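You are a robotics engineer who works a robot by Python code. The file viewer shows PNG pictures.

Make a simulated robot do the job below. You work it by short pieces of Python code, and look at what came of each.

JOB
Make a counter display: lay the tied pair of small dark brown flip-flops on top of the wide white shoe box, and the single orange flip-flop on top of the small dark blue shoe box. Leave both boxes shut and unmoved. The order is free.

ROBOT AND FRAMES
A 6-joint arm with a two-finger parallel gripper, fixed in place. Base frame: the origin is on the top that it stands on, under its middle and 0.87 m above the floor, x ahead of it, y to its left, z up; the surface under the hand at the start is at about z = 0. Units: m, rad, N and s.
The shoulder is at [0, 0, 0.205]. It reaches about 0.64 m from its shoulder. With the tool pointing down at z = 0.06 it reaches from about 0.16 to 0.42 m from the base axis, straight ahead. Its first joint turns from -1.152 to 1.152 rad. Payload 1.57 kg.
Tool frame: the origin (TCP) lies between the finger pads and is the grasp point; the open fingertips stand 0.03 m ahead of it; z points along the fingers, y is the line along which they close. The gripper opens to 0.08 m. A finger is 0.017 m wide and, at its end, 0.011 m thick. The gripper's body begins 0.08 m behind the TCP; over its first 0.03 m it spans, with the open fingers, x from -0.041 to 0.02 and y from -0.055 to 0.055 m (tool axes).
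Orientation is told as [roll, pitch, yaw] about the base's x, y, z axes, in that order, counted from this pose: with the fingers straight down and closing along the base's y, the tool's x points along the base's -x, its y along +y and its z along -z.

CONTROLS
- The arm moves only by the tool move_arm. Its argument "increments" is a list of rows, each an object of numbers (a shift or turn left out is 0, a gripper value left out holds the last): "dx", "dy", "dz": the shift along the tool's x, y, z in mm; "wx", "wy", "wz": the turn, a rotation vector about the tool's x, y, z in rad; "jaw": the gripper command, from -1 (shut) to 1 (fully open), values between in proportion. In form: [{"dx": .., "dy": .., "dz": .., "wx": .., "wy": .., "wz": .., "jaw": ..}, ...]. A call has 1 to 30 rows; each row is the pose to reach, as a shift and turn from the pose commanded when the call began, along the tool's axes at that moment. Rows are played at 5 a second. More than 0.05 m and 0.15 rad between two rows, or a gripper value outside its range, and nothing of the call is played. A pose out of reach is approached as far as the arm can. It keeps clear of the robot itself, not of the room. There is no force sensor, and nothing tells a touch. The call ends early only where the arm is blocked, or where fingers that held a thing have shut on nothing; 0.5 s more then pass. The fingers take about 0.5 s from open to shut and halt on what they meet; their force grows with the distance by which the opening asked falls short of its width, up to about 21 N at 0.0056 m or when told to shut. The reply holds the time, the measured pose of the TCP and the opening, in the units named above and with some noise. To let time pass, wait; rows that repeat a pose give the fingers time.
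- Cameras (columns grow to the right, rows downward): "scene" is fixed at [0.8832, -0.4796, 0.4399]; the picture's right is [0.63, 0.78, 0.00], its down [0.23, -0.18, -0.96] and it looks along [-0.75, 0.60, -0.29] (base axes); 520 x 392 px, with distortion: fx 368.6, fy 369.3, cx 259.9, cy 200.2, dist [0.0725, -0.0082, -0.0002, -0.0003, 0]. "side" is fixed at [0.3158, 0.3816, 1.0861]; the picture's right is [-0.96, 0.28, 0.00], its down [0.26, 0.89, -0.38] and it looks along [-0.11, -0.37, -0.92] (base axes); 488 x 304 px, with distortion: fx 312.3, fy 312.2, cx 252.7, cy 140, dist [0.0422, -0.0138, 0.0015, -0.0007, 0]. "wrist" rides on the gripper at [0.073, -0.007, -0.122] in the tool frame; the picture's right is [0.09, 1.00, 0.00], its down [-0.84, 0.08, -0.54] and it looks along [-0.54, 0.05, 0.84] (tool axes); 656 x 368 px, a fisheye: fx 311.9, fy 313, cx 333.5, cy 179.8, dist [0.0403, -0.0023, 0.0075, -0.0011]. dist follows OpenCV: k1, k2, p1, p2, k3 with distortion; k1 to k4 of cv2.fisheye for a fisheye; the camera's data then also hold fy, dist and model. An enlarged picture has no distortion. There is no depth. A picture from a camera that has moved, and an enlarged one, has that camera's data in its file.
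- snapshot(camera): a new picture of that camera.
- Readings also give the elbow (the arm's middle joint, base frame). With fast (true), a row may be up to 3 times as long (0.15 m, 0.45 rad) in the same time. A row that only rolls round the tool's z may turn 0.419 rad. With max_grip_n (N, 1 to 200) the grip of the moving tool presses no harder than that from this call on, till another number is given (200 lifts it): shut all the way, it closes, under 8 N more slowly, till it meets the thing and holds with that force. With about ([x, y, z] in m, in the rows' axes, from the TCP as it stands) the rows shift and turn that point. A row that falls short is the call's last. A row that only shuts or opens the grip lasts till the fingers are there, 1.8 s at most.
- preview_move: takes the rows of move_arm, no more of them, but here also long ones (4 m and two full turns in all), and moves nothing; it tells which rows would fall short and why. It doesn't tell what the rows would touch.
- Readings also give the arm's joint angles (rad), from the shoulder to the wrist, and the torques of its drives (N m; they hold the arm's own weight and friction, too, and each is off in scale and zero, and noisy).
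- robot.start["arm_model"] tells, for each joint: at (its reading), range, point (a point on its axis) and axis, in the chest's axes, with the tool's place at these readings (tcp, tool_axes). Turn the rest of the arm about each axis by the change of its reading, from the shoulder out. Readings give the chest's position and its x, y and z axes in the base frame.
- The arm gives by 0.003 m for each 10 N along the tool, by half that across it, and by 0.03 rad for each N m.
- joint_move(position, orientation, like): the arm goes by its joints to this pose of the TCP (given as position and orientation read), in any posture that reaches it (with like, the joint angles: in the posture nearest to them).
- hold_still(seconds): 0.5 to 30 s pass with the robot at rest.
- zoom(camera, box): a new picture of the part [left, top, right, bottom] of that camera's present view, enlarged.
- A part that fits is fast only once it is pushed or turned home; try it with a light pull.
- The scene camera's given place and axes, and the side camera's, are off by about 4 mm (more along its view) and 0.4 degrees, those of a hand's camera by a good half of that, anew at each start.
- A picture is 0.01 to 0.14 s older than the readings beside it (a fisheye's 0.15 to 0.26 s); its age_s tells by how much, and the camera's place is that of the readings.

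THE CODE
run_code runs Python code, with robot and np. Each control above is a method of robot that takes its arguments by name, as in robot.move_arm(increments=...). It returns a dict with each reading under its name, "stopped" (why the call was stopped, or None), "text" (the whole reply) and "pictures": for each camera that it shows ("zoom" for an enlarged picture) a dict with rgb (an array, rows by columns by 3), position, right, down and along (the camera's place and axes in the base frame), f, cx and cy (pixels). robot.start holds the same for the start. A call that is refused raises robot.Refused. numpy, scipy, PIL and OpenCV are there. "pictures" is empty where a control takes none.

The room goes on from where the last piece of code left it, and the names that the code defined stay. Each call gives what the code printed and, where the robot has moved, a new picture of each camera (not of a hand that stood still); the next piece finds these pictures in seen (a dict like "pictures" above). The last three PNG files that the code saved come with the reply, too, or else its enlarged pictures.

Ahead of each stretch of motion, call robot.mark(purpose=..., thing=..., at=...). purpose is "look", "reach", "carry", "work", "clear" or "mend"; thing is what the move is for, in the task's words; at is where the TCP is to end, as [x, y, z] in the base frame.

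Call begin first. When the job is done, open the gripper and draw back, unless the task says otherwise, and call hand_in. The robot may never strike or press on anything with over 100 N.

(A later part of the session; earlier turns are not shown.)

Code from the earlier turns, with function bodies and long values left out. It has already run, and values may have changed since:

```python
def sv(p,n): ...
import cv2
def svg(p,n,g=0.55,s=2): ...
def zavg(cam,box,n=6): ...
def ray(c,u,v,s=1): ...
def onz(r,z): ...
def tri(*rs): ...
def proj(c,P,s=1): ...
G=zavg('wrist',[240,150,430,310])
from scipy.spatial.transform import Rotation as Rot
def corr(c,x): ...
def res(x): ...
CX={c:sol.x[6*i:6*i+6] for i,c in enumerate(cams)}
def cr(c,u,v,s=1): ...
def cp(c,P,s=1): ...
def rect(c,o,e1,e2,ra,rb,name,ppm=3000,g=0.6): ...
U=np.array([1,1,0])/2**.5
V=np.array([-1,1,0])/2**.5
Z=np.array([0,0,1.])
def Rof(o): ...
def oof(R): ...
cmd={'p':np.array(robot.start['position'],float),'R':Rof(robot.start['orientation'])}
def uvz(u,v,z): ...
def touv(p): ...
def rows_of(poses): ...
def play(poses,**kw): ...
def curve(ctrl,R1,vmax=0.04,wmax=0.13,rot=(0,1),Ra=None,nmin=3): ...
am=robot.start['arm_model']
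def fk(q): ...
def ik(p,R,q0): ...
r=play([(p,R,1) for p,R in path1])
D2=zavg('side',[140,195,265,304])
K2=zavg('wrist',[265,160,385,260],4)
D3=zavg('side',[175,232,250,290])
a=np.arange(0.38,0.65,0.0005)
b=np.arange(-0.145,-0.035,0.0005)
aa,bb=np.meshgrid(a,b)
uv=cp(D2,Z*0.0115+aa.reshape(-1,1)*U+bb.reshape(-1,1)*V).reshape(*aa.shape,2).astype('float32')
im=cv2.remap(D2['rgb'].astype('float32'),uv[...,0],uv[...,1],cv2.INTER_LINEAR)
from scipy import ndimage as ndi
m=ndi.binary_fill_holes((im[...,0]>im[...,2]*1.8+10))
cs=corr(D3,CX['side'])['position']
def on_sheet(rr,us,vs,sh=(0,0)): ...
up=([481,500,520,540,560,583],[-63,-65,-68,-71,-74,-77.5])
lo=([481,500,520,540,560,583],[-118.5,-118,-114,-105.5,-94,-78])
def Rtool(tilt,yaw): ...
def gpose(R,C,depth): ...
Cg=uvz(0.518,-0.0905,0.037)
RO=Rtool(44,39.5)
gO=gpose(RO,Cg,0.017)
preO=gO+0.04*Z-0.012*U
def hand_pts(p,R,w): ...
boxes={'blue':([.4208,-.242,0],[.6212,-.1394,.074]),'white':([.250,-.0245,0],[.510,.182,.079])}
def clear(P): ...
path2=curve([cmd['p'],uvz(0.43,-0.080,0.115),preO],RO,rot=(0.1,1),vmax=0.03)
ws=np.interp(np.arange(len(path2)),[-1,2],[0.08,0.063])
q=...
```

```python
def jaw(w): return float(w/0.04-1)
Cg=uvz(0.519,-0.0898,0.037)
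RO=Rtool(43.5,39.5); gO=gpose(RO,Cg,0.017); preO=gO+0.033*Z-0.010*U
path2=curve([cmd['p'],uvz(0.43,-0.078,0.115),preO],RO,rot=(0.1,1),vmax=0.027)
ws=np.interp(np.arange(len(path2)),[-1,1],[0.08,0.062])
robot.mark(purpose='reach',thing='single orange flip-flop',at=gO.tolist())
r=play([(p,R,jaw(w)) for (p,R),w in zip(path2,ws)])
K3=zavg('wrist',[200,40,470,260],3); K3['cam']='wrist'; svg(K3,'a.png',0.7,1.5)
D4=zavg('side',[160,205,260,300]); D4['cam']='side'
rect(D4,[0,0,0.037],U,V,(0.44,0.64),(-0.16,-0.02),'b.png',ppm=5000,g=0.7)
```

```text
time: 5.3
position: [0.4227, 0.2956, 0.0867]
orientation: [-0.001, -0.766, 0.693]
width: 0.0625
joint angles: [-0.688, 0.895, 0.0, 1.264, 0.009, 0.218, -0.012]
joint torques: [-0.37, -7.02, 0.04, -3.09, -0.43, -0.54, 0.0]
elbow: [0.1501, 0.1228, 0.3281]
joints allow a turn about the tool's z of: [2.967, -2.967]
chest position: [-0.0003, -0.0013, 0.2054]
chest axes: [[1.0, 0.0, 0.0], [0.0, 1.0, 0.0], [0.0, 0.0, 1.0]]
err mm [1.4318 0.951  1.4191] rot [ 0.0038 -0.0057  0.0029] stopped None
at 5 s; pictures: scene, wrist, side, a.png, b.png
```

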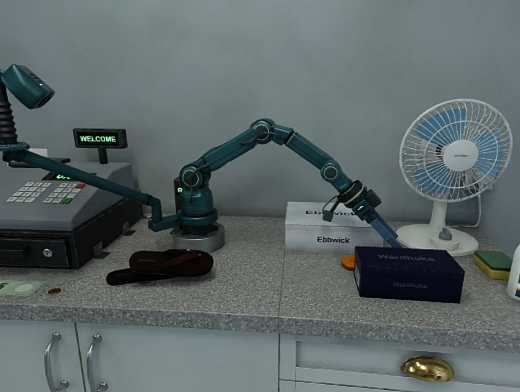

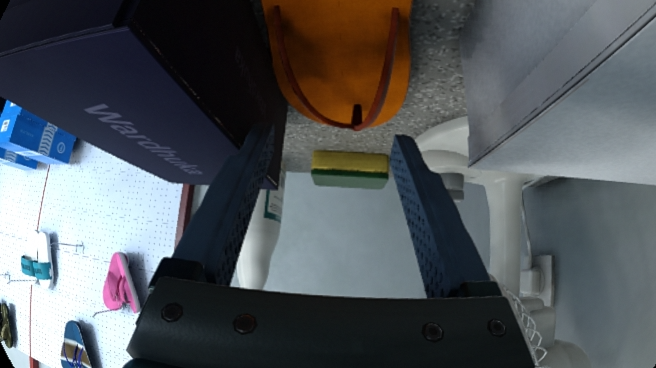

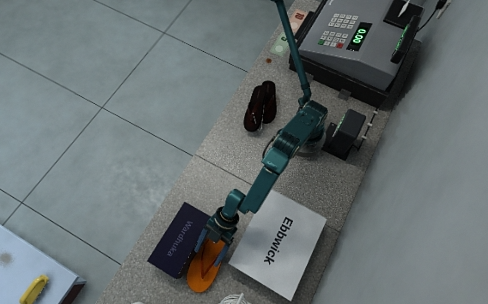

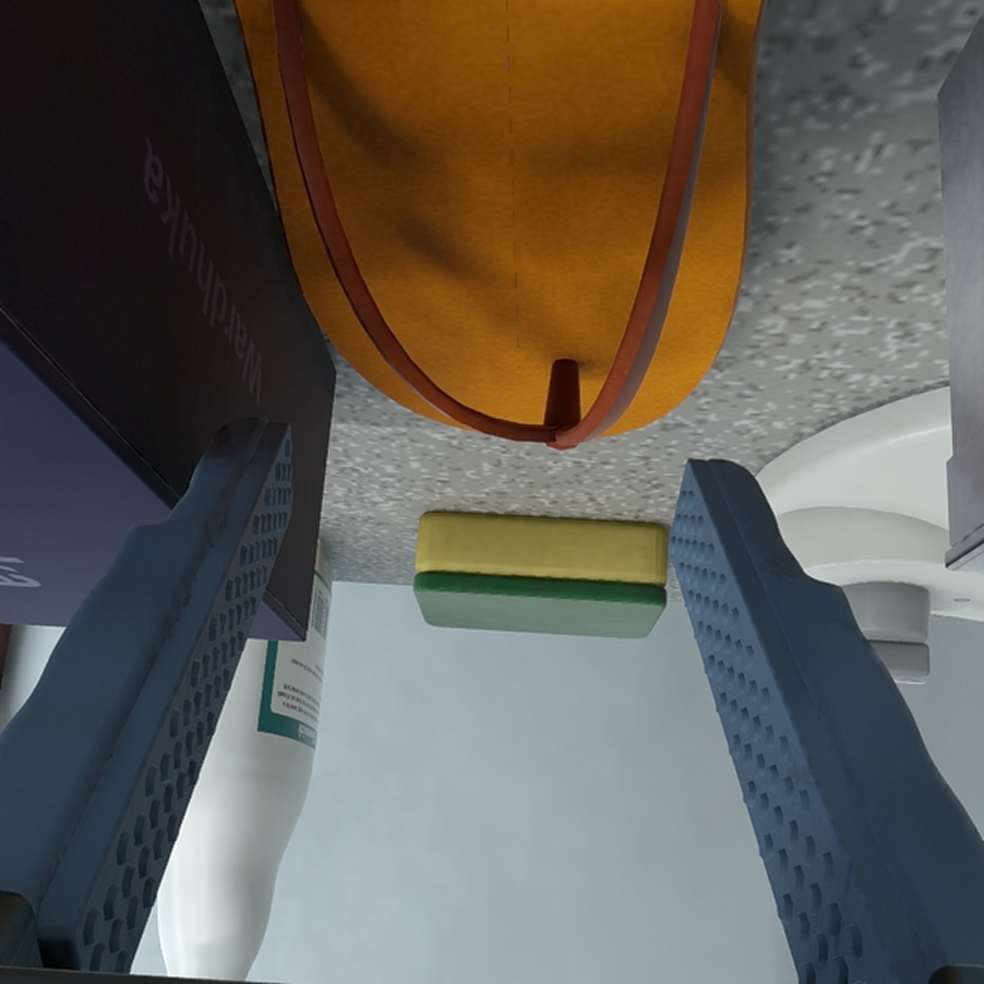

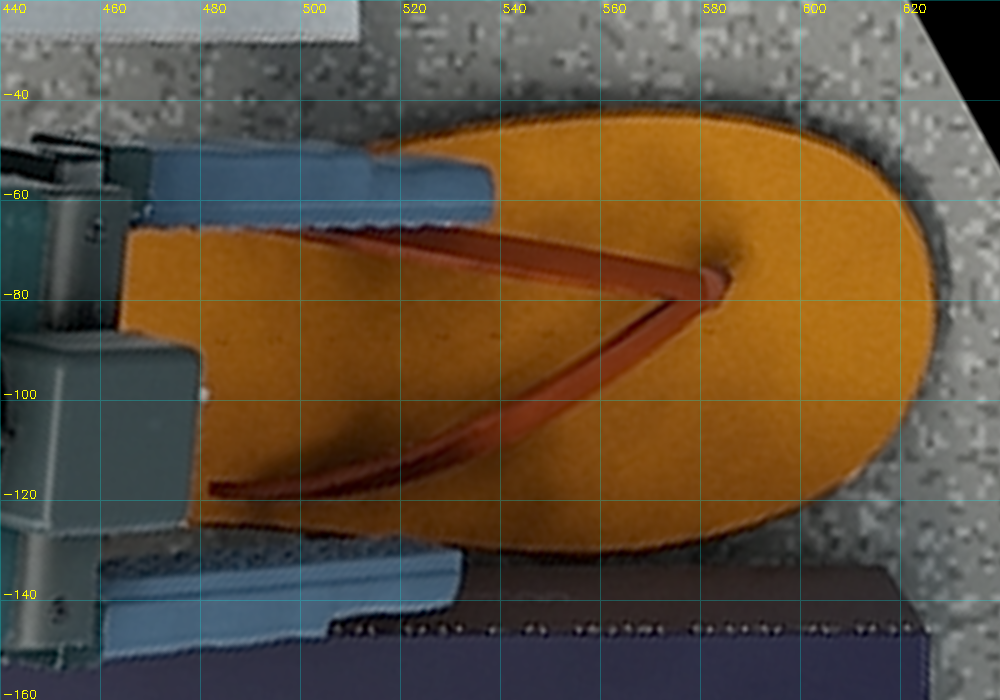

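```python
g=gO-0.001*U-0.001*Z
path=curve([cmd['p'],g],RO,vmax=0.014,nmin=4)
r=play([(p,R,None) for p,R in path]+[(g,RO,-1)])
K4=zavg('wrist',[200,40,470,260],3); K4['cam']='wrist'; svg(K4,'a.png',0.7,1.5)
D4=zavg('side',[160,205,260,300]); D4['cam']='side'
rect(D4,[0,0,0.012],U,V,(0.44,0.64),(-0.16,-0.02),'b.png',ppm=5000,g=0.7)
```

```text
time: 7.4
position: [0.4284, 0.3022, 0.0535]
orientation: [-0.002, -0.76, 0.695]
width: 0.0501
joint angles: [-0.693, 1.018, 0.0, 1.192, -0.012, 0.171, 0.01]
joint torques: [0.03, -5.16, 0.1, -0.99, -0.06, 0.21, 0.22]
elbow: [0.1549, 0.1296, 0.3062]
joints allow a turn about the tool's z of: [2.967, -3.142]
chest position: [-0.0003, -0.0013, 0.2054]
chest axes: [[1.0, 0.0, 0.0], [0.0, 1.0, 0.0], [0.0, 0.0, 1.0]]
err mm [0.7679 1.187  2.2191] rot [-0.0006 -0.0015  0.0042] stopped None
at 7 s; pictures: scene, wrist, side, a.png, b.png
```

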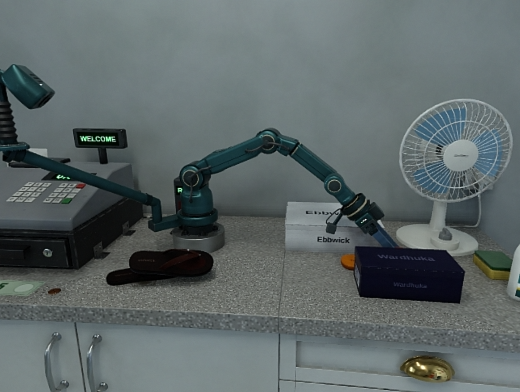

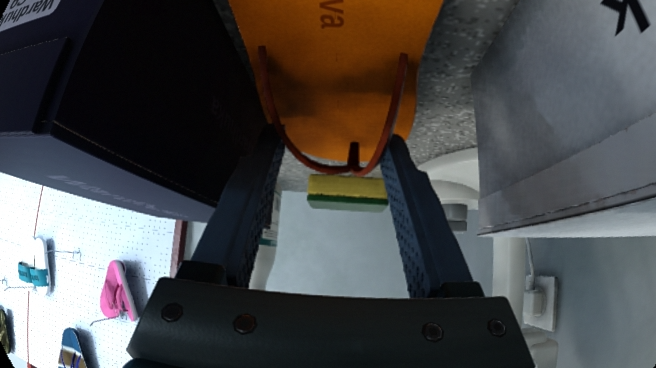

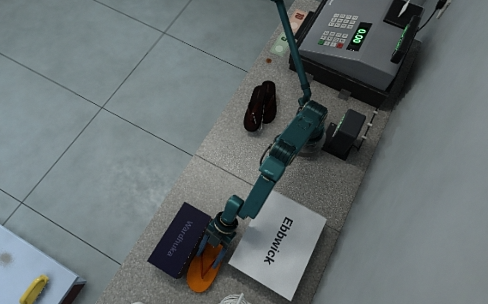

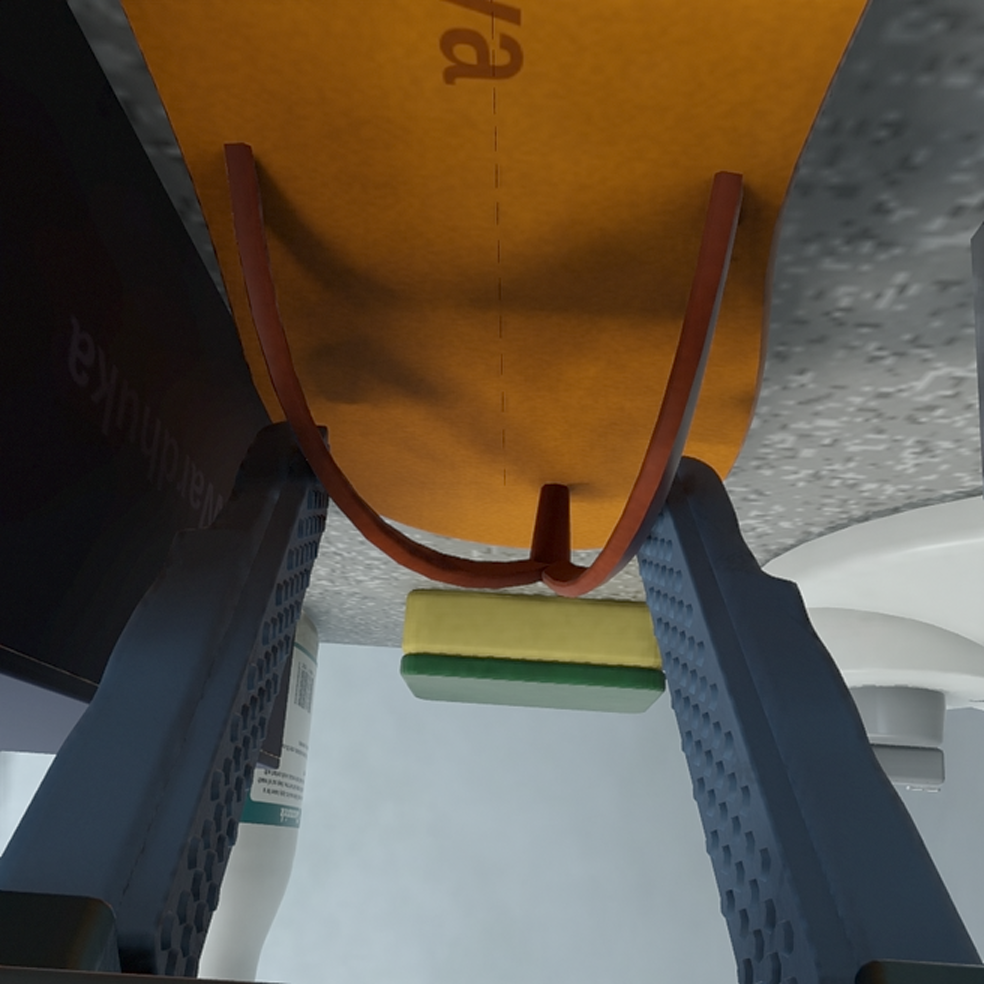

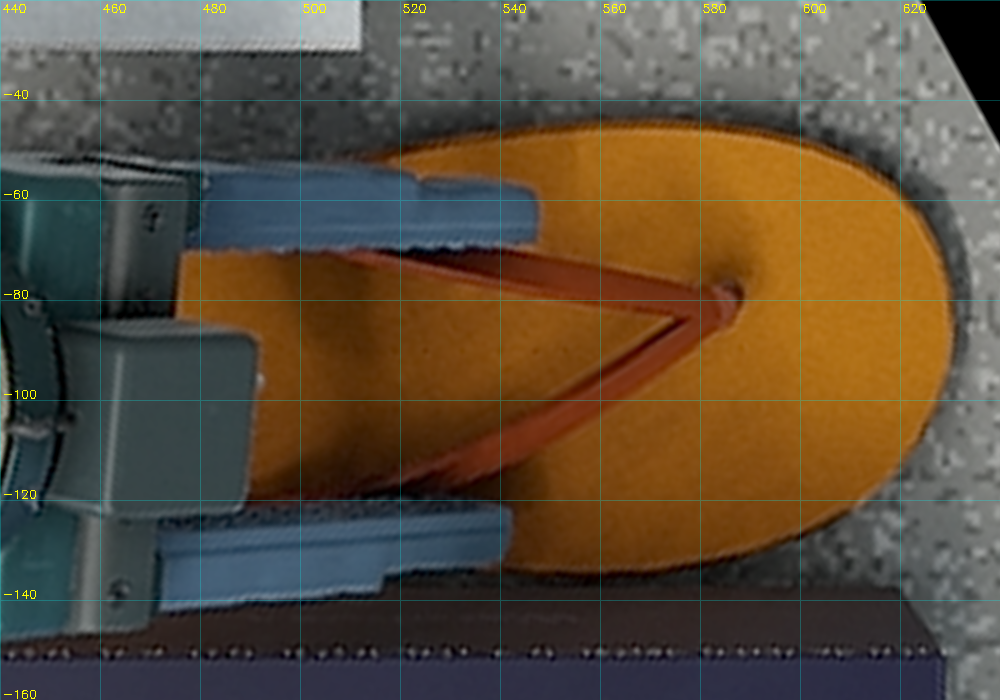

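```python
rg=r; gcmd=cmd['p'].copy()
RP=Rtool(43.5,38); plO=gpose(RP,uvz(0.520,-0.189,0.036+0.0737),0.017)
robot.mark(purpose='carry',thing='single orange flip-flop',at=plO.tolist())
path=curve([cmd['p'],gcmd+0.02*Z+0.008*V,gcmd+0.06*Z+0.009*V,gcmd+0.102*Z+0.004*V-0.003*U],RO,vmax=0.024)
r=play(path)
K5=zavg('wrist',[200,40,470,260],3); K5['cam']='wrist'; svg(K5,'a.png',0.7,1.5)
E3=zavg('scene',[300,180,490,310]); E3['cam']='scene'; svg(E3,'b.png',0.7)
```

```text
time: 8.7
position: [0.422, 0.3059, 0.1218]
orientation: [0.0, -0.762, 0.691]
width: 0.0
joint angles: [-0.71, 0.853, 0.0, 1.157, -0.038, 0.372, 0.051]
joint torques: [-0.12, -7.65, 0.05, -3.16, -0.29, -0.52, -0.09]
elbow: [0.1415, 0.1216, 0.3358]
joints allow a turn about the tool's z of: [2.967, -2.967]
chest position: [-0.0003, -0.0013, 0.2054]
chest axes: [[1.0, 0.0, 0.0], [0.0, 1.0, 0.0], [0.0, 0.0, 1.0]]
stopped in row 5: the held thing left the tool; the commanded pose is now the measured one
err mm [ -0.6824   4.1799 -31.4809] rot [ 0.0018 -0.0021  0.0016] stopped stopped in row 5: the held thing left the tool; the commanded pose is now the measured one
at 9 s; pictures: scene, wrist, side, a.png, b.png
```

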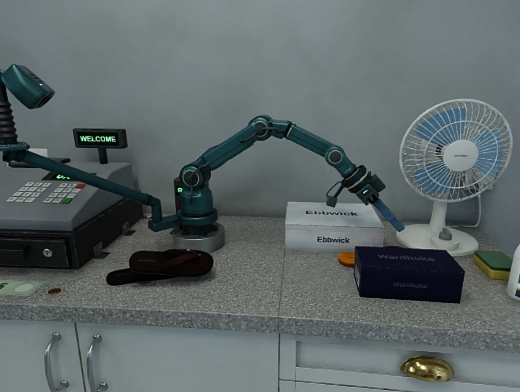

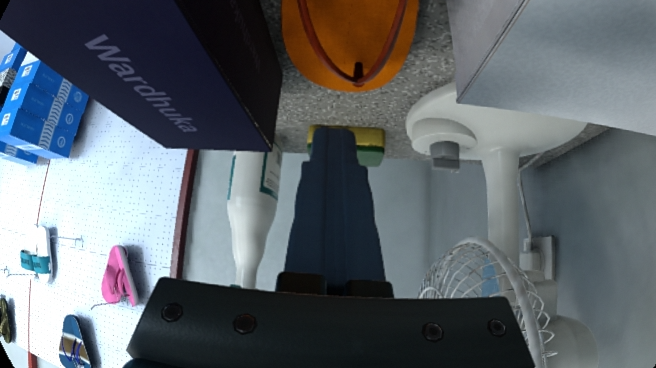

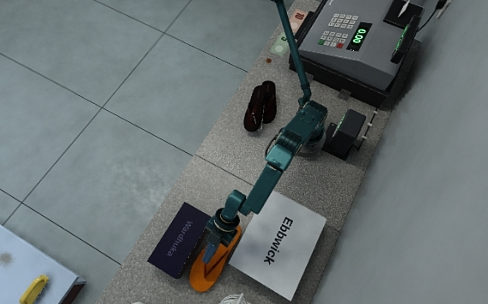

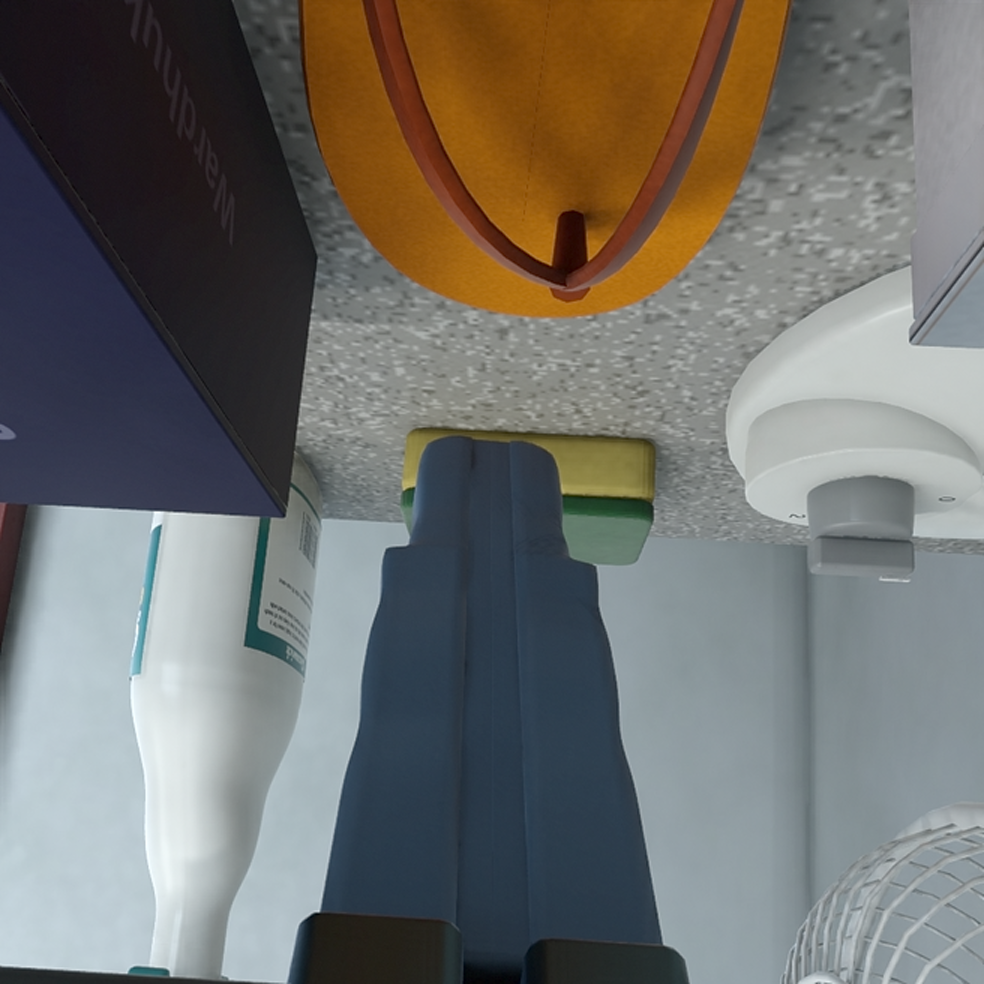

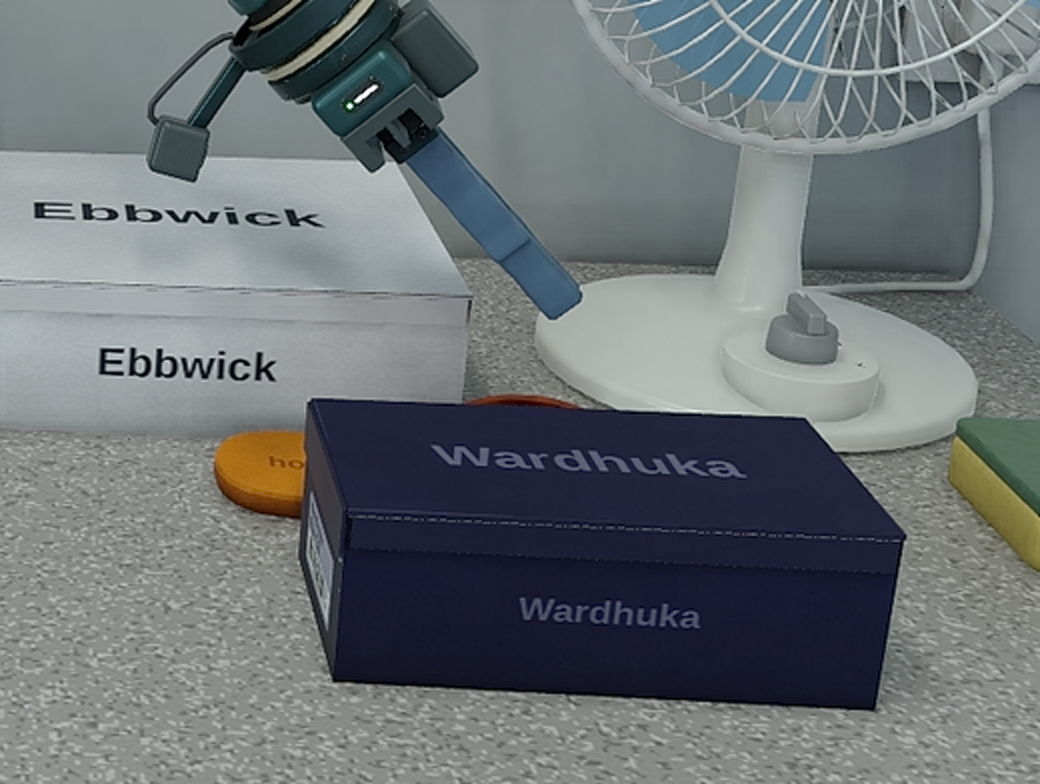

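```python
cmd['p']=np.array(r['position']);cmd['R']=Rof(r['orientation'])
def play(poses,**kw):
    r=robot.move_arm(increments=rows_of(poses),**kw)
    cmd['p'],cmd['R']=poses[-1][0].copy(),poses[-1][1].copy()
    print(r['text'])
    print('err mm',(np.array(r['position'])-cmd['p'])*1000,'rot',Rot.from_matrix(Rof(r['orientation'])@cmd['R'].T).as_rotvec(),'stopped',r['stopped'])
    if r['stopped']: cmd['p']=np.array(r['position']);cmd['R']=Rof(r['orientation'])
    return r
D5=zavg('side',[140,195,265,304]); D5['cam']='side'
rect(D5,[0,0,0.012],U,V,(0.36,0.68),(-0.2,0.0),'a.png')
rect(E3,[0,0,0.0115],U,V,(0.36,0.5),(-0.16,-0.02),'b.png',ppm=5000)
K6=zavg('wrist',[240,0,470,130],3); K6['cam']='wrist'
rect(K6,[0,0,0.0115],U,V,(0.44,0.66),(-0.16,-0.01),'c.png',ppm=4500)
```

```text
at 9 s; pictures: a.png, b.png, c.png
```

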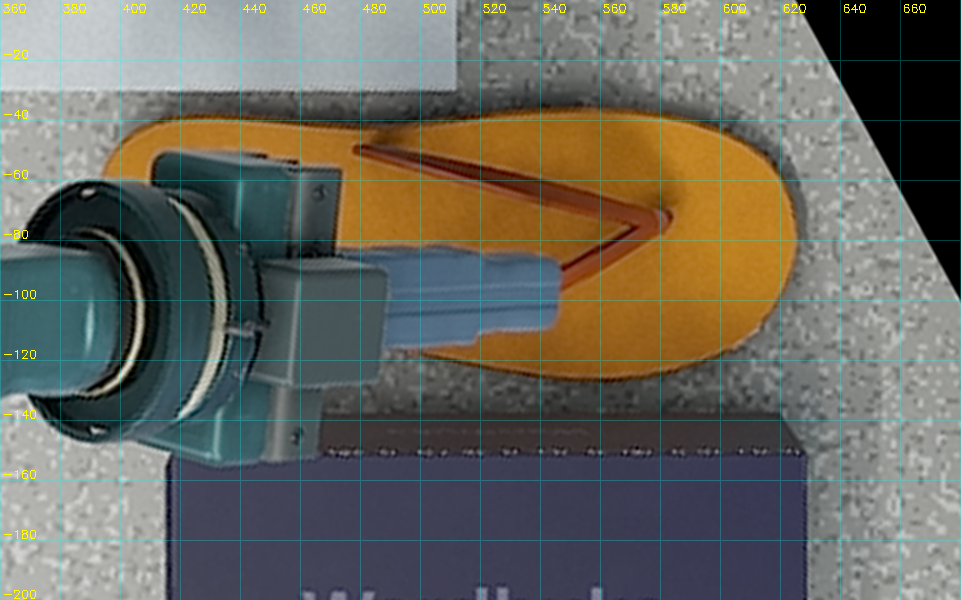

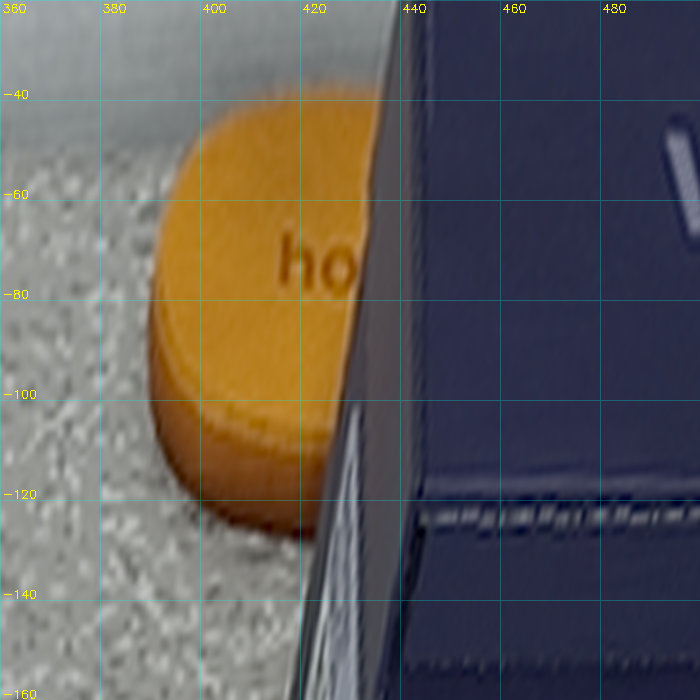

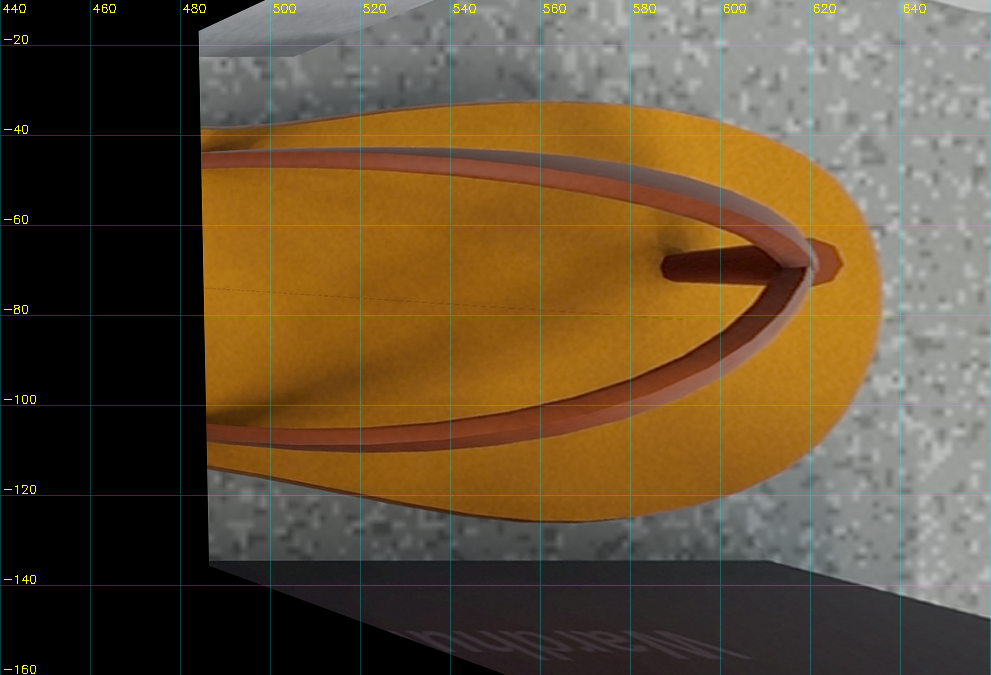

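```python
def hand_pts(p,R,w):
    pts=[]
    for sy in (-1,1):
        for z in np.linspace(-0.065,0.03,40):
            t=0.0115 if z>0.0 else 0.0145
            for x in (-.0085,.0085): pts.append([x,sy*(w/2+t),z])
        for z in (-0.065,-0.08):
            for x in (-.011,.011): pts.append([x,sy*(w/2+0.0155),z])
        for z in (-0.08,-0.11):
            for x in (-.041,.02): pts.append([x,sy*.055,z])
        for z in (-0.105,-0.14):
            for x in (.06,.1): pts.append([x,-0.007+sy*.018,z])
    return p+np.array(pts)@R.T
RW=Rot.from_rotvec(U*np.radians(1.2)).as_matrix()@Rtool(32,45)
print('tool z in uv',touv(RW[:,2]),'y',touv(RW[:,1]))
gW=uvz(0.479,-0.0785,0.0068)-0.03*RW[:,2]
preW=gW+0.026*Z-0.008*U-0.002*V
path=curve([cmd['p'],uvz(0.465,-0.081,0.125),preW+0.04*Z-0.001*V,preW],RW,rot=(0,0.65),vmax=0.02)
q=np.array(r['joint angles'])
for p,R in path+[(gW,RW)]:
    q,e=ik(p,R,q); print(touv(p),clear(hand_pts(p,R,0.078)),q)
RP=Rtool(32,44); plW=uvz(0.486,-0.19,0.0068+0.0737)-0.03*RP[:,2]
print(ik(plW,RP,am['at']),ik(plW+0.025*Z-0.008*U,RP,am['at']))
```

```text
tool z in uv [ 0.5299  0.0178 -0.8479] y [0.     0.9998 0.0209]
[ 0.5076 -0.0819  0.1221] ({'blue': 21.1, 'white': 23.8}, 94.2) [-0.7063  0.8256  0.      1.196  -0.0146  0.372   0.0206]
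[ 0.4909 -0.0817  0.1206] ({'blue': 19.1, 'white': 15.3}, 91.9) [-0.6919  0.7794  0.      1.2414  0.0555  0.4258 -0.0707]
[ 0.4739 -0.0815  0.1136] ({'blue': 12.2, 'white': 8.8}, 83.7) [-0.6732  0.7574  0.      1.2606  0.1186  0.5019 -0.1628]
[ 0.4621 -0.0815  0.0995] ({'blue': 7.8, 'white': 6.0}, 68.7) [-0.6588  0.7682  0.      1.2715  0.1585  0.5421 -0.2281]
[ 0.4567 -0.0814  0.0819] ({'blue': 5.8, 'white': 3.5}, 50.9) [-0.6546  0.7879  0.      1.319   0.1857  0.4889 -0.2645]
[ 0.4552 -0.0812  0.0652] ({'blue': 4.5, 'white': 3.1}, 34.2) [-0.6542  0.8192  0.      1.3476  0.21    0.4303 -0.2918]
[ 0.4551 -0.081   0.0582] ({'blue': 4.5, 'white': 3.0}, 27.2) [-0.6544  0.8356  0.      1.353   0.2202  0.4091 -0.3029]
[ 0.4631 -0.079   0.0322] ({'blue': 6.0, 'white': 1.0}, 1.2) [-0.6625  0.9326  0.      1.2994  0.2334  0.3652 -0.3119]
(array([-0.3985,  1.0441,  0.    ,  0.6559,  0.2414,  0.9281, -0.4638]), np.float64(6.765088596861174e-07)) (array([-0.3909,  0.9707,  0.    ,  0.6785,  0.2373,  0.9792, -0.458 ]), np.float64(3.8603461694378305e-07))
at 9 s; pictures: none, as the robot has not moved
```

```python
robot.mark(purpose='mend',thing='single orange flip-flop',at=gW.tolist())
path=curve([cmd['p'],uvz(0.465,-0.081,0.128),preW+0.04*Z-0.001*V,preW],RW,rot=(0,0.6),vmax=0.016)
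r=play([(p,R,jaw(0.0775)) for p,R in path])
K7=zavg('wrist',[190,10,480,230],3); K7['cam']='wrist'; svg(K7,'a.png',0.7,1.5)
rect(K7,[0,0,0.0115],U,V,(0.42,0.56),(-0.15,-0.01),'b.png',ppm=6000)
D6=zavg('side',[175,205,265,290]); D6['cam']='side'
rect(D6,[0,0,0.078],U,V,(0.40,0.58),(-0.16,0.0),'c.png',ppm=5000,g=0.7)
```

```text
time: 10.9
position: [0.3797, 0.2635, 0.0595]
orientation: [0.02, -0.561, 0.775]
width: 0.077
joint angles: [-0.654, 0.834, 0.0, 1.356, 0.216, 0.403, -0.3]
joint torques: [-0.29, -6.87, 0.11, -2.4, -0.25, -0.5, -0.03]
elbow: [0.1474, 0.1129, 0.342]
joints allow a turn about the tool's z of: [3.316, -2.618]
chest position: [-0.0003, -0.0013, 0.2054]
chest axes: [[1.0, 0.0, 0.0], [0.0, 1.0, 0.0], [0.0, 0.0, 1.0]]
err mm [ 0.5951 -1.0072  1.2641] rot [-0.001  -0.0047  0.0002] stopped None
at 11 s; pictures: scene, wrist, side, a.png, b.png, c.png
```

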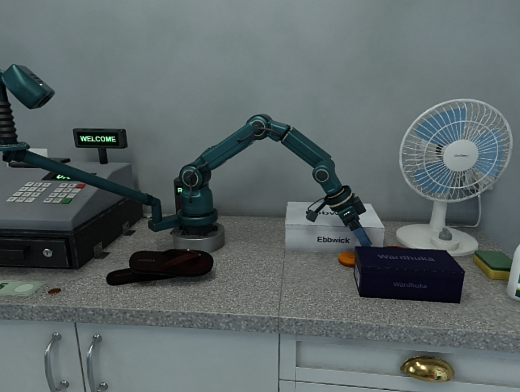

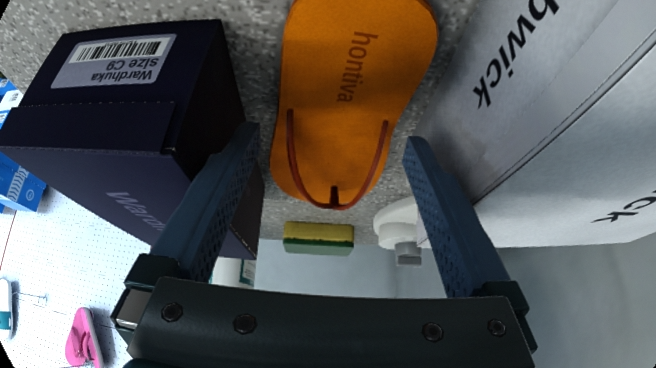

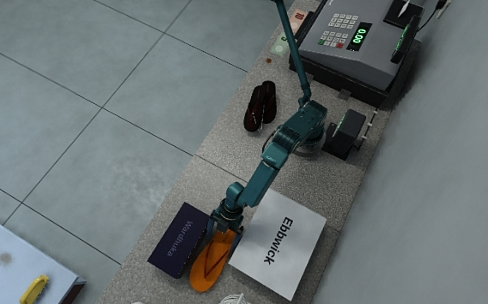

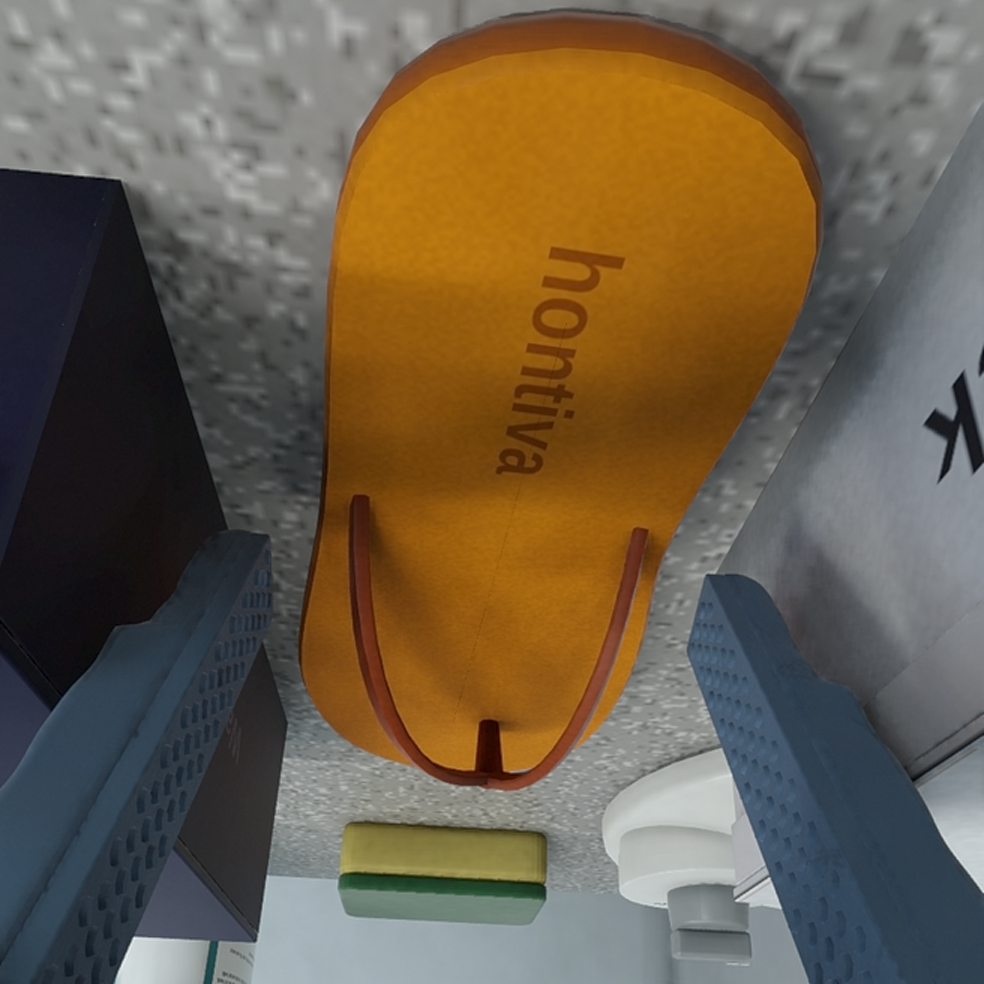

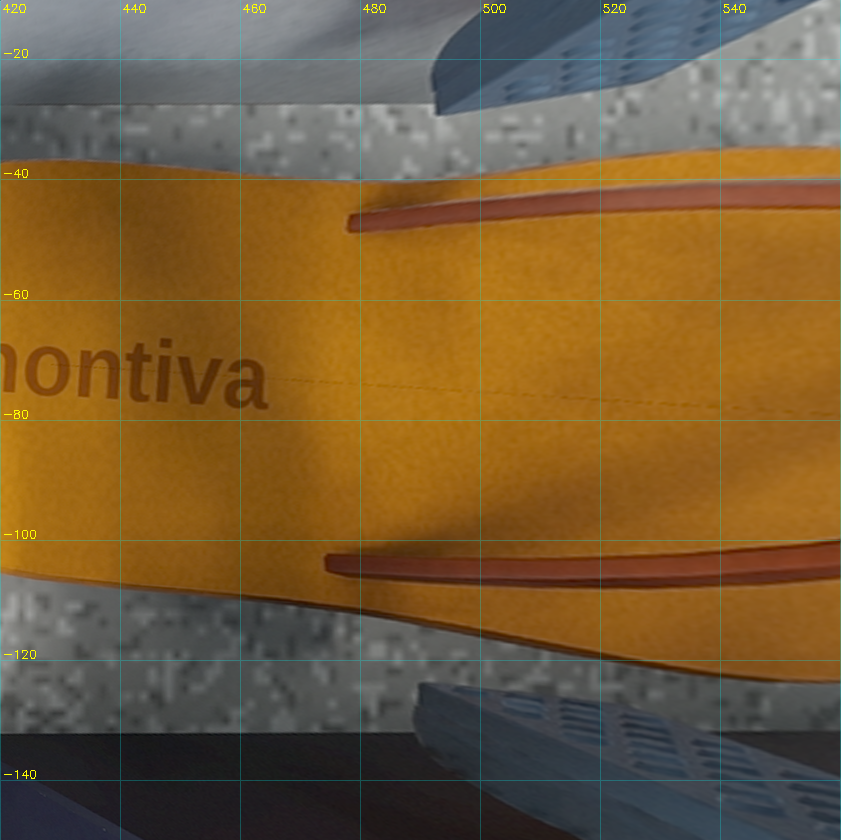

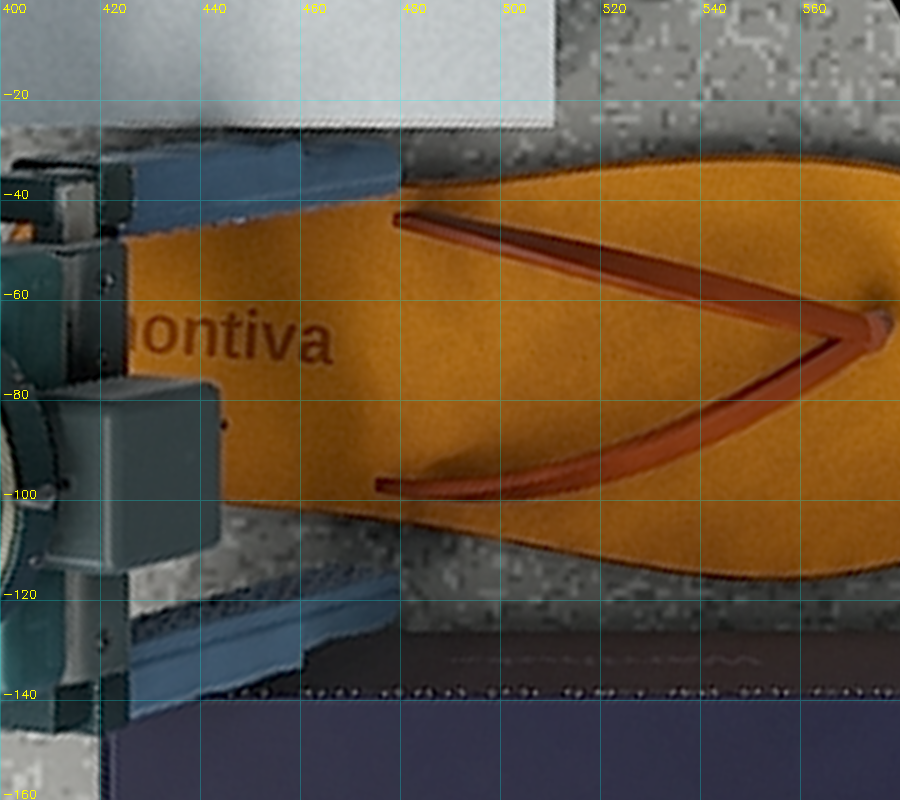

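```python
g=gW+0.0012*V-0.0007*Z-0.001*U
path=curve([cmd['p'],cmd['p']+0.0036*V-0.008*Z+0.003*U,g],RW,vmax=0.010,nmin=4)
r=play([(p,R,None) for p,R in path]+[(g,RW,-1)])
K8=zavg('wrist',[190,10,480,230],3); K8['cam']='wrist'; svg(K8,'a.png',0.7,1.5)
D6=zavg('side',[175,205,265,290]); D6['cam']='side'
rect(D6,[0,0,0.078],U,V,(0.40,0.58),(-0.16,0.0),'c.png',ppm=5000,g=0.7)
```

```text
time: 13.0
position: [0.3831, 0.2723, 0.0323]
orientation: [0.022, -0.558, 0.773]
width: 0.0728
joint angles: [-0.667, 0.929, 0.0, 1.312, 0.225, 0.356, -0.302]
joint torques: [-0.04, -6.99, 0.15, -2.25, -0.15, -0.43, -0.06]
elbow: [0.1557, 0.12, 0.3209]
joints allow a turn about the tool's z of: [3.316, -2.618]
chest position: [-0.0003, -0.0013, 0.2054]
chest axes: [[1.0, 0.0, 0.0], [0.0, 1.0, 0.0], [0.0, 0.0, 1.0]]
err mm [1.3081 0.5803 0.7641] rot [-0.0019 -0.0013 -0.0007] stopped None
at 13 s; pictures: scene, wrist, side, a.png, c.png
```

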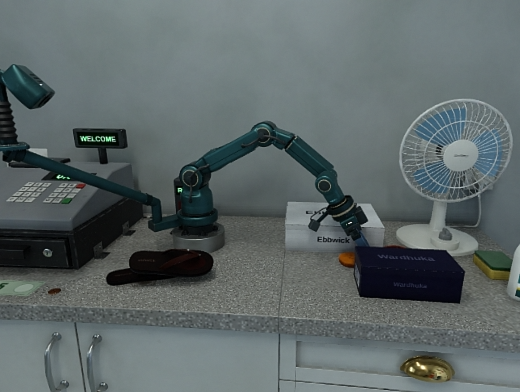

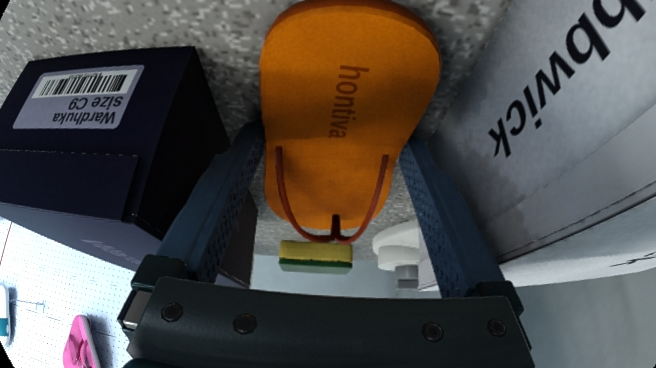

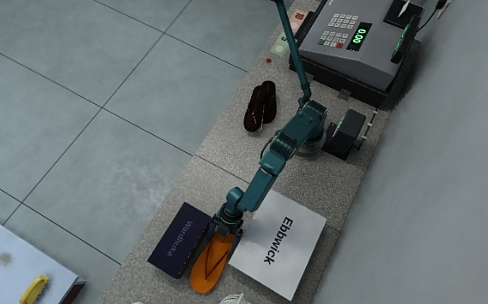

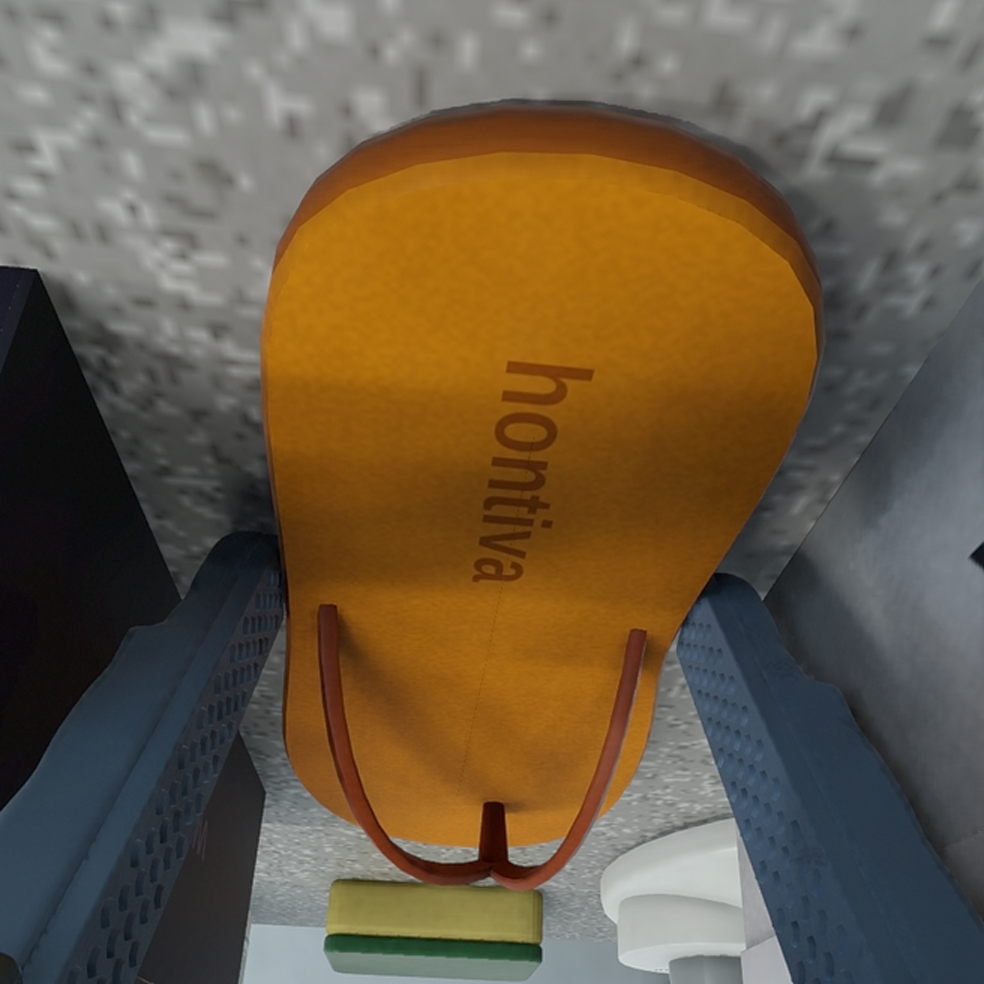

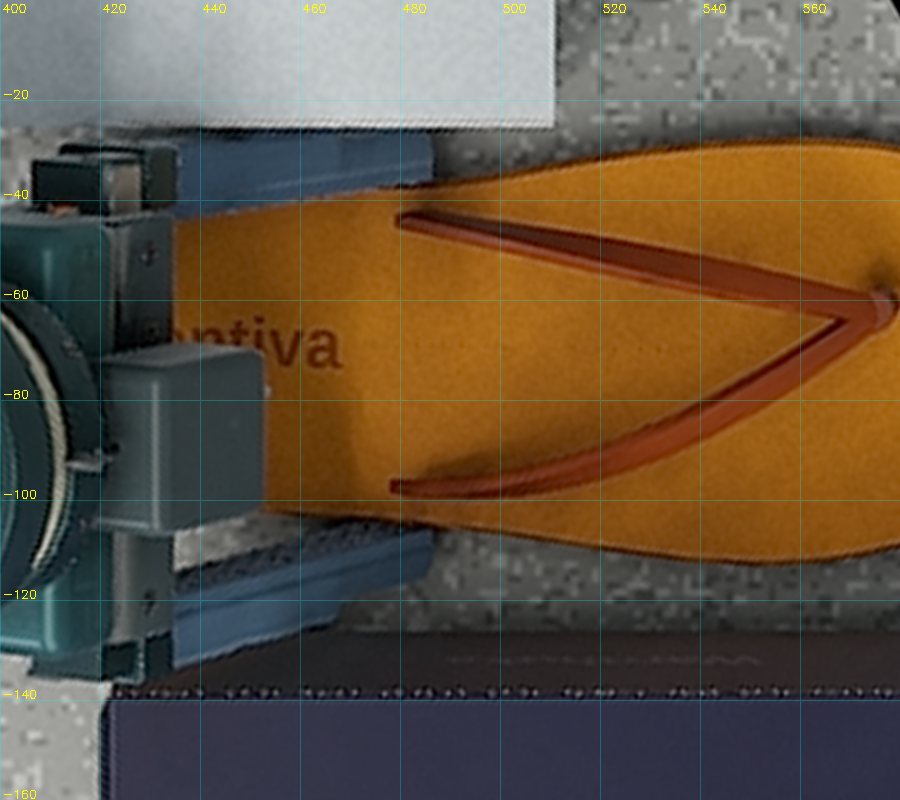

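```python
rg=r; gcmd=cmd['p'].copy()
robot.mark(purpose='carry',thing='single orange flip-flop',at=plW.tolist())
path=curve([gcmd,gcmd+0.015*Z-0.004*V,gcmd+0.06*Z-0.004*V,gcmd+0.102*Z-0.005*V],RW,vmax=0.02)
r=play(path)
K9=zavg('wrist',[190,10,480,230],3); K9['cam']='wrist'; svg(K9,'a.png',0.7,1.5)
E3=zavg('scene',[300,180,490,310]); E3['cam']='scene'; svg(E3,'b.png',0.7)
D7=zavg('side',[140,195,265,304]); D7['cam']='side'
rect(D7,[0,0,0.112],U,V,(0.36,0.68),(-0.2,0.0),'c.png')
```

```text
time: 14.9
position: [0.3849, 0.2683, 0.1338]
orientation: [0.024, -0.559, 0.772]
width: 0.0728
joint angles: [-0.653, 0.726, 0.0, 1.166, 0.131, 0.703, -0.201]
joint torques: [-0.14, -7.59, 0.07, -3.38, -0.31, -0.48, -0.03]
elbow: [0.132, 0.1028, 0.3573]
joints allow a turn about the tool's z of: [3.142, -2.793]
chest position: [-0.0003, -0.0013, 0.2054]
chest axes: [[1.0, 0.0, 0.0], [0.0, 1.0, 0.0], [0.0, 0.0, 1.0]]
err mm [-0.4274  0.1159  0.2641] rot [ 0.     -0.0009 -0.0007] stopped None
at 15 s; pictures: scene, wrist, side, a.png, b.png, c.png
```

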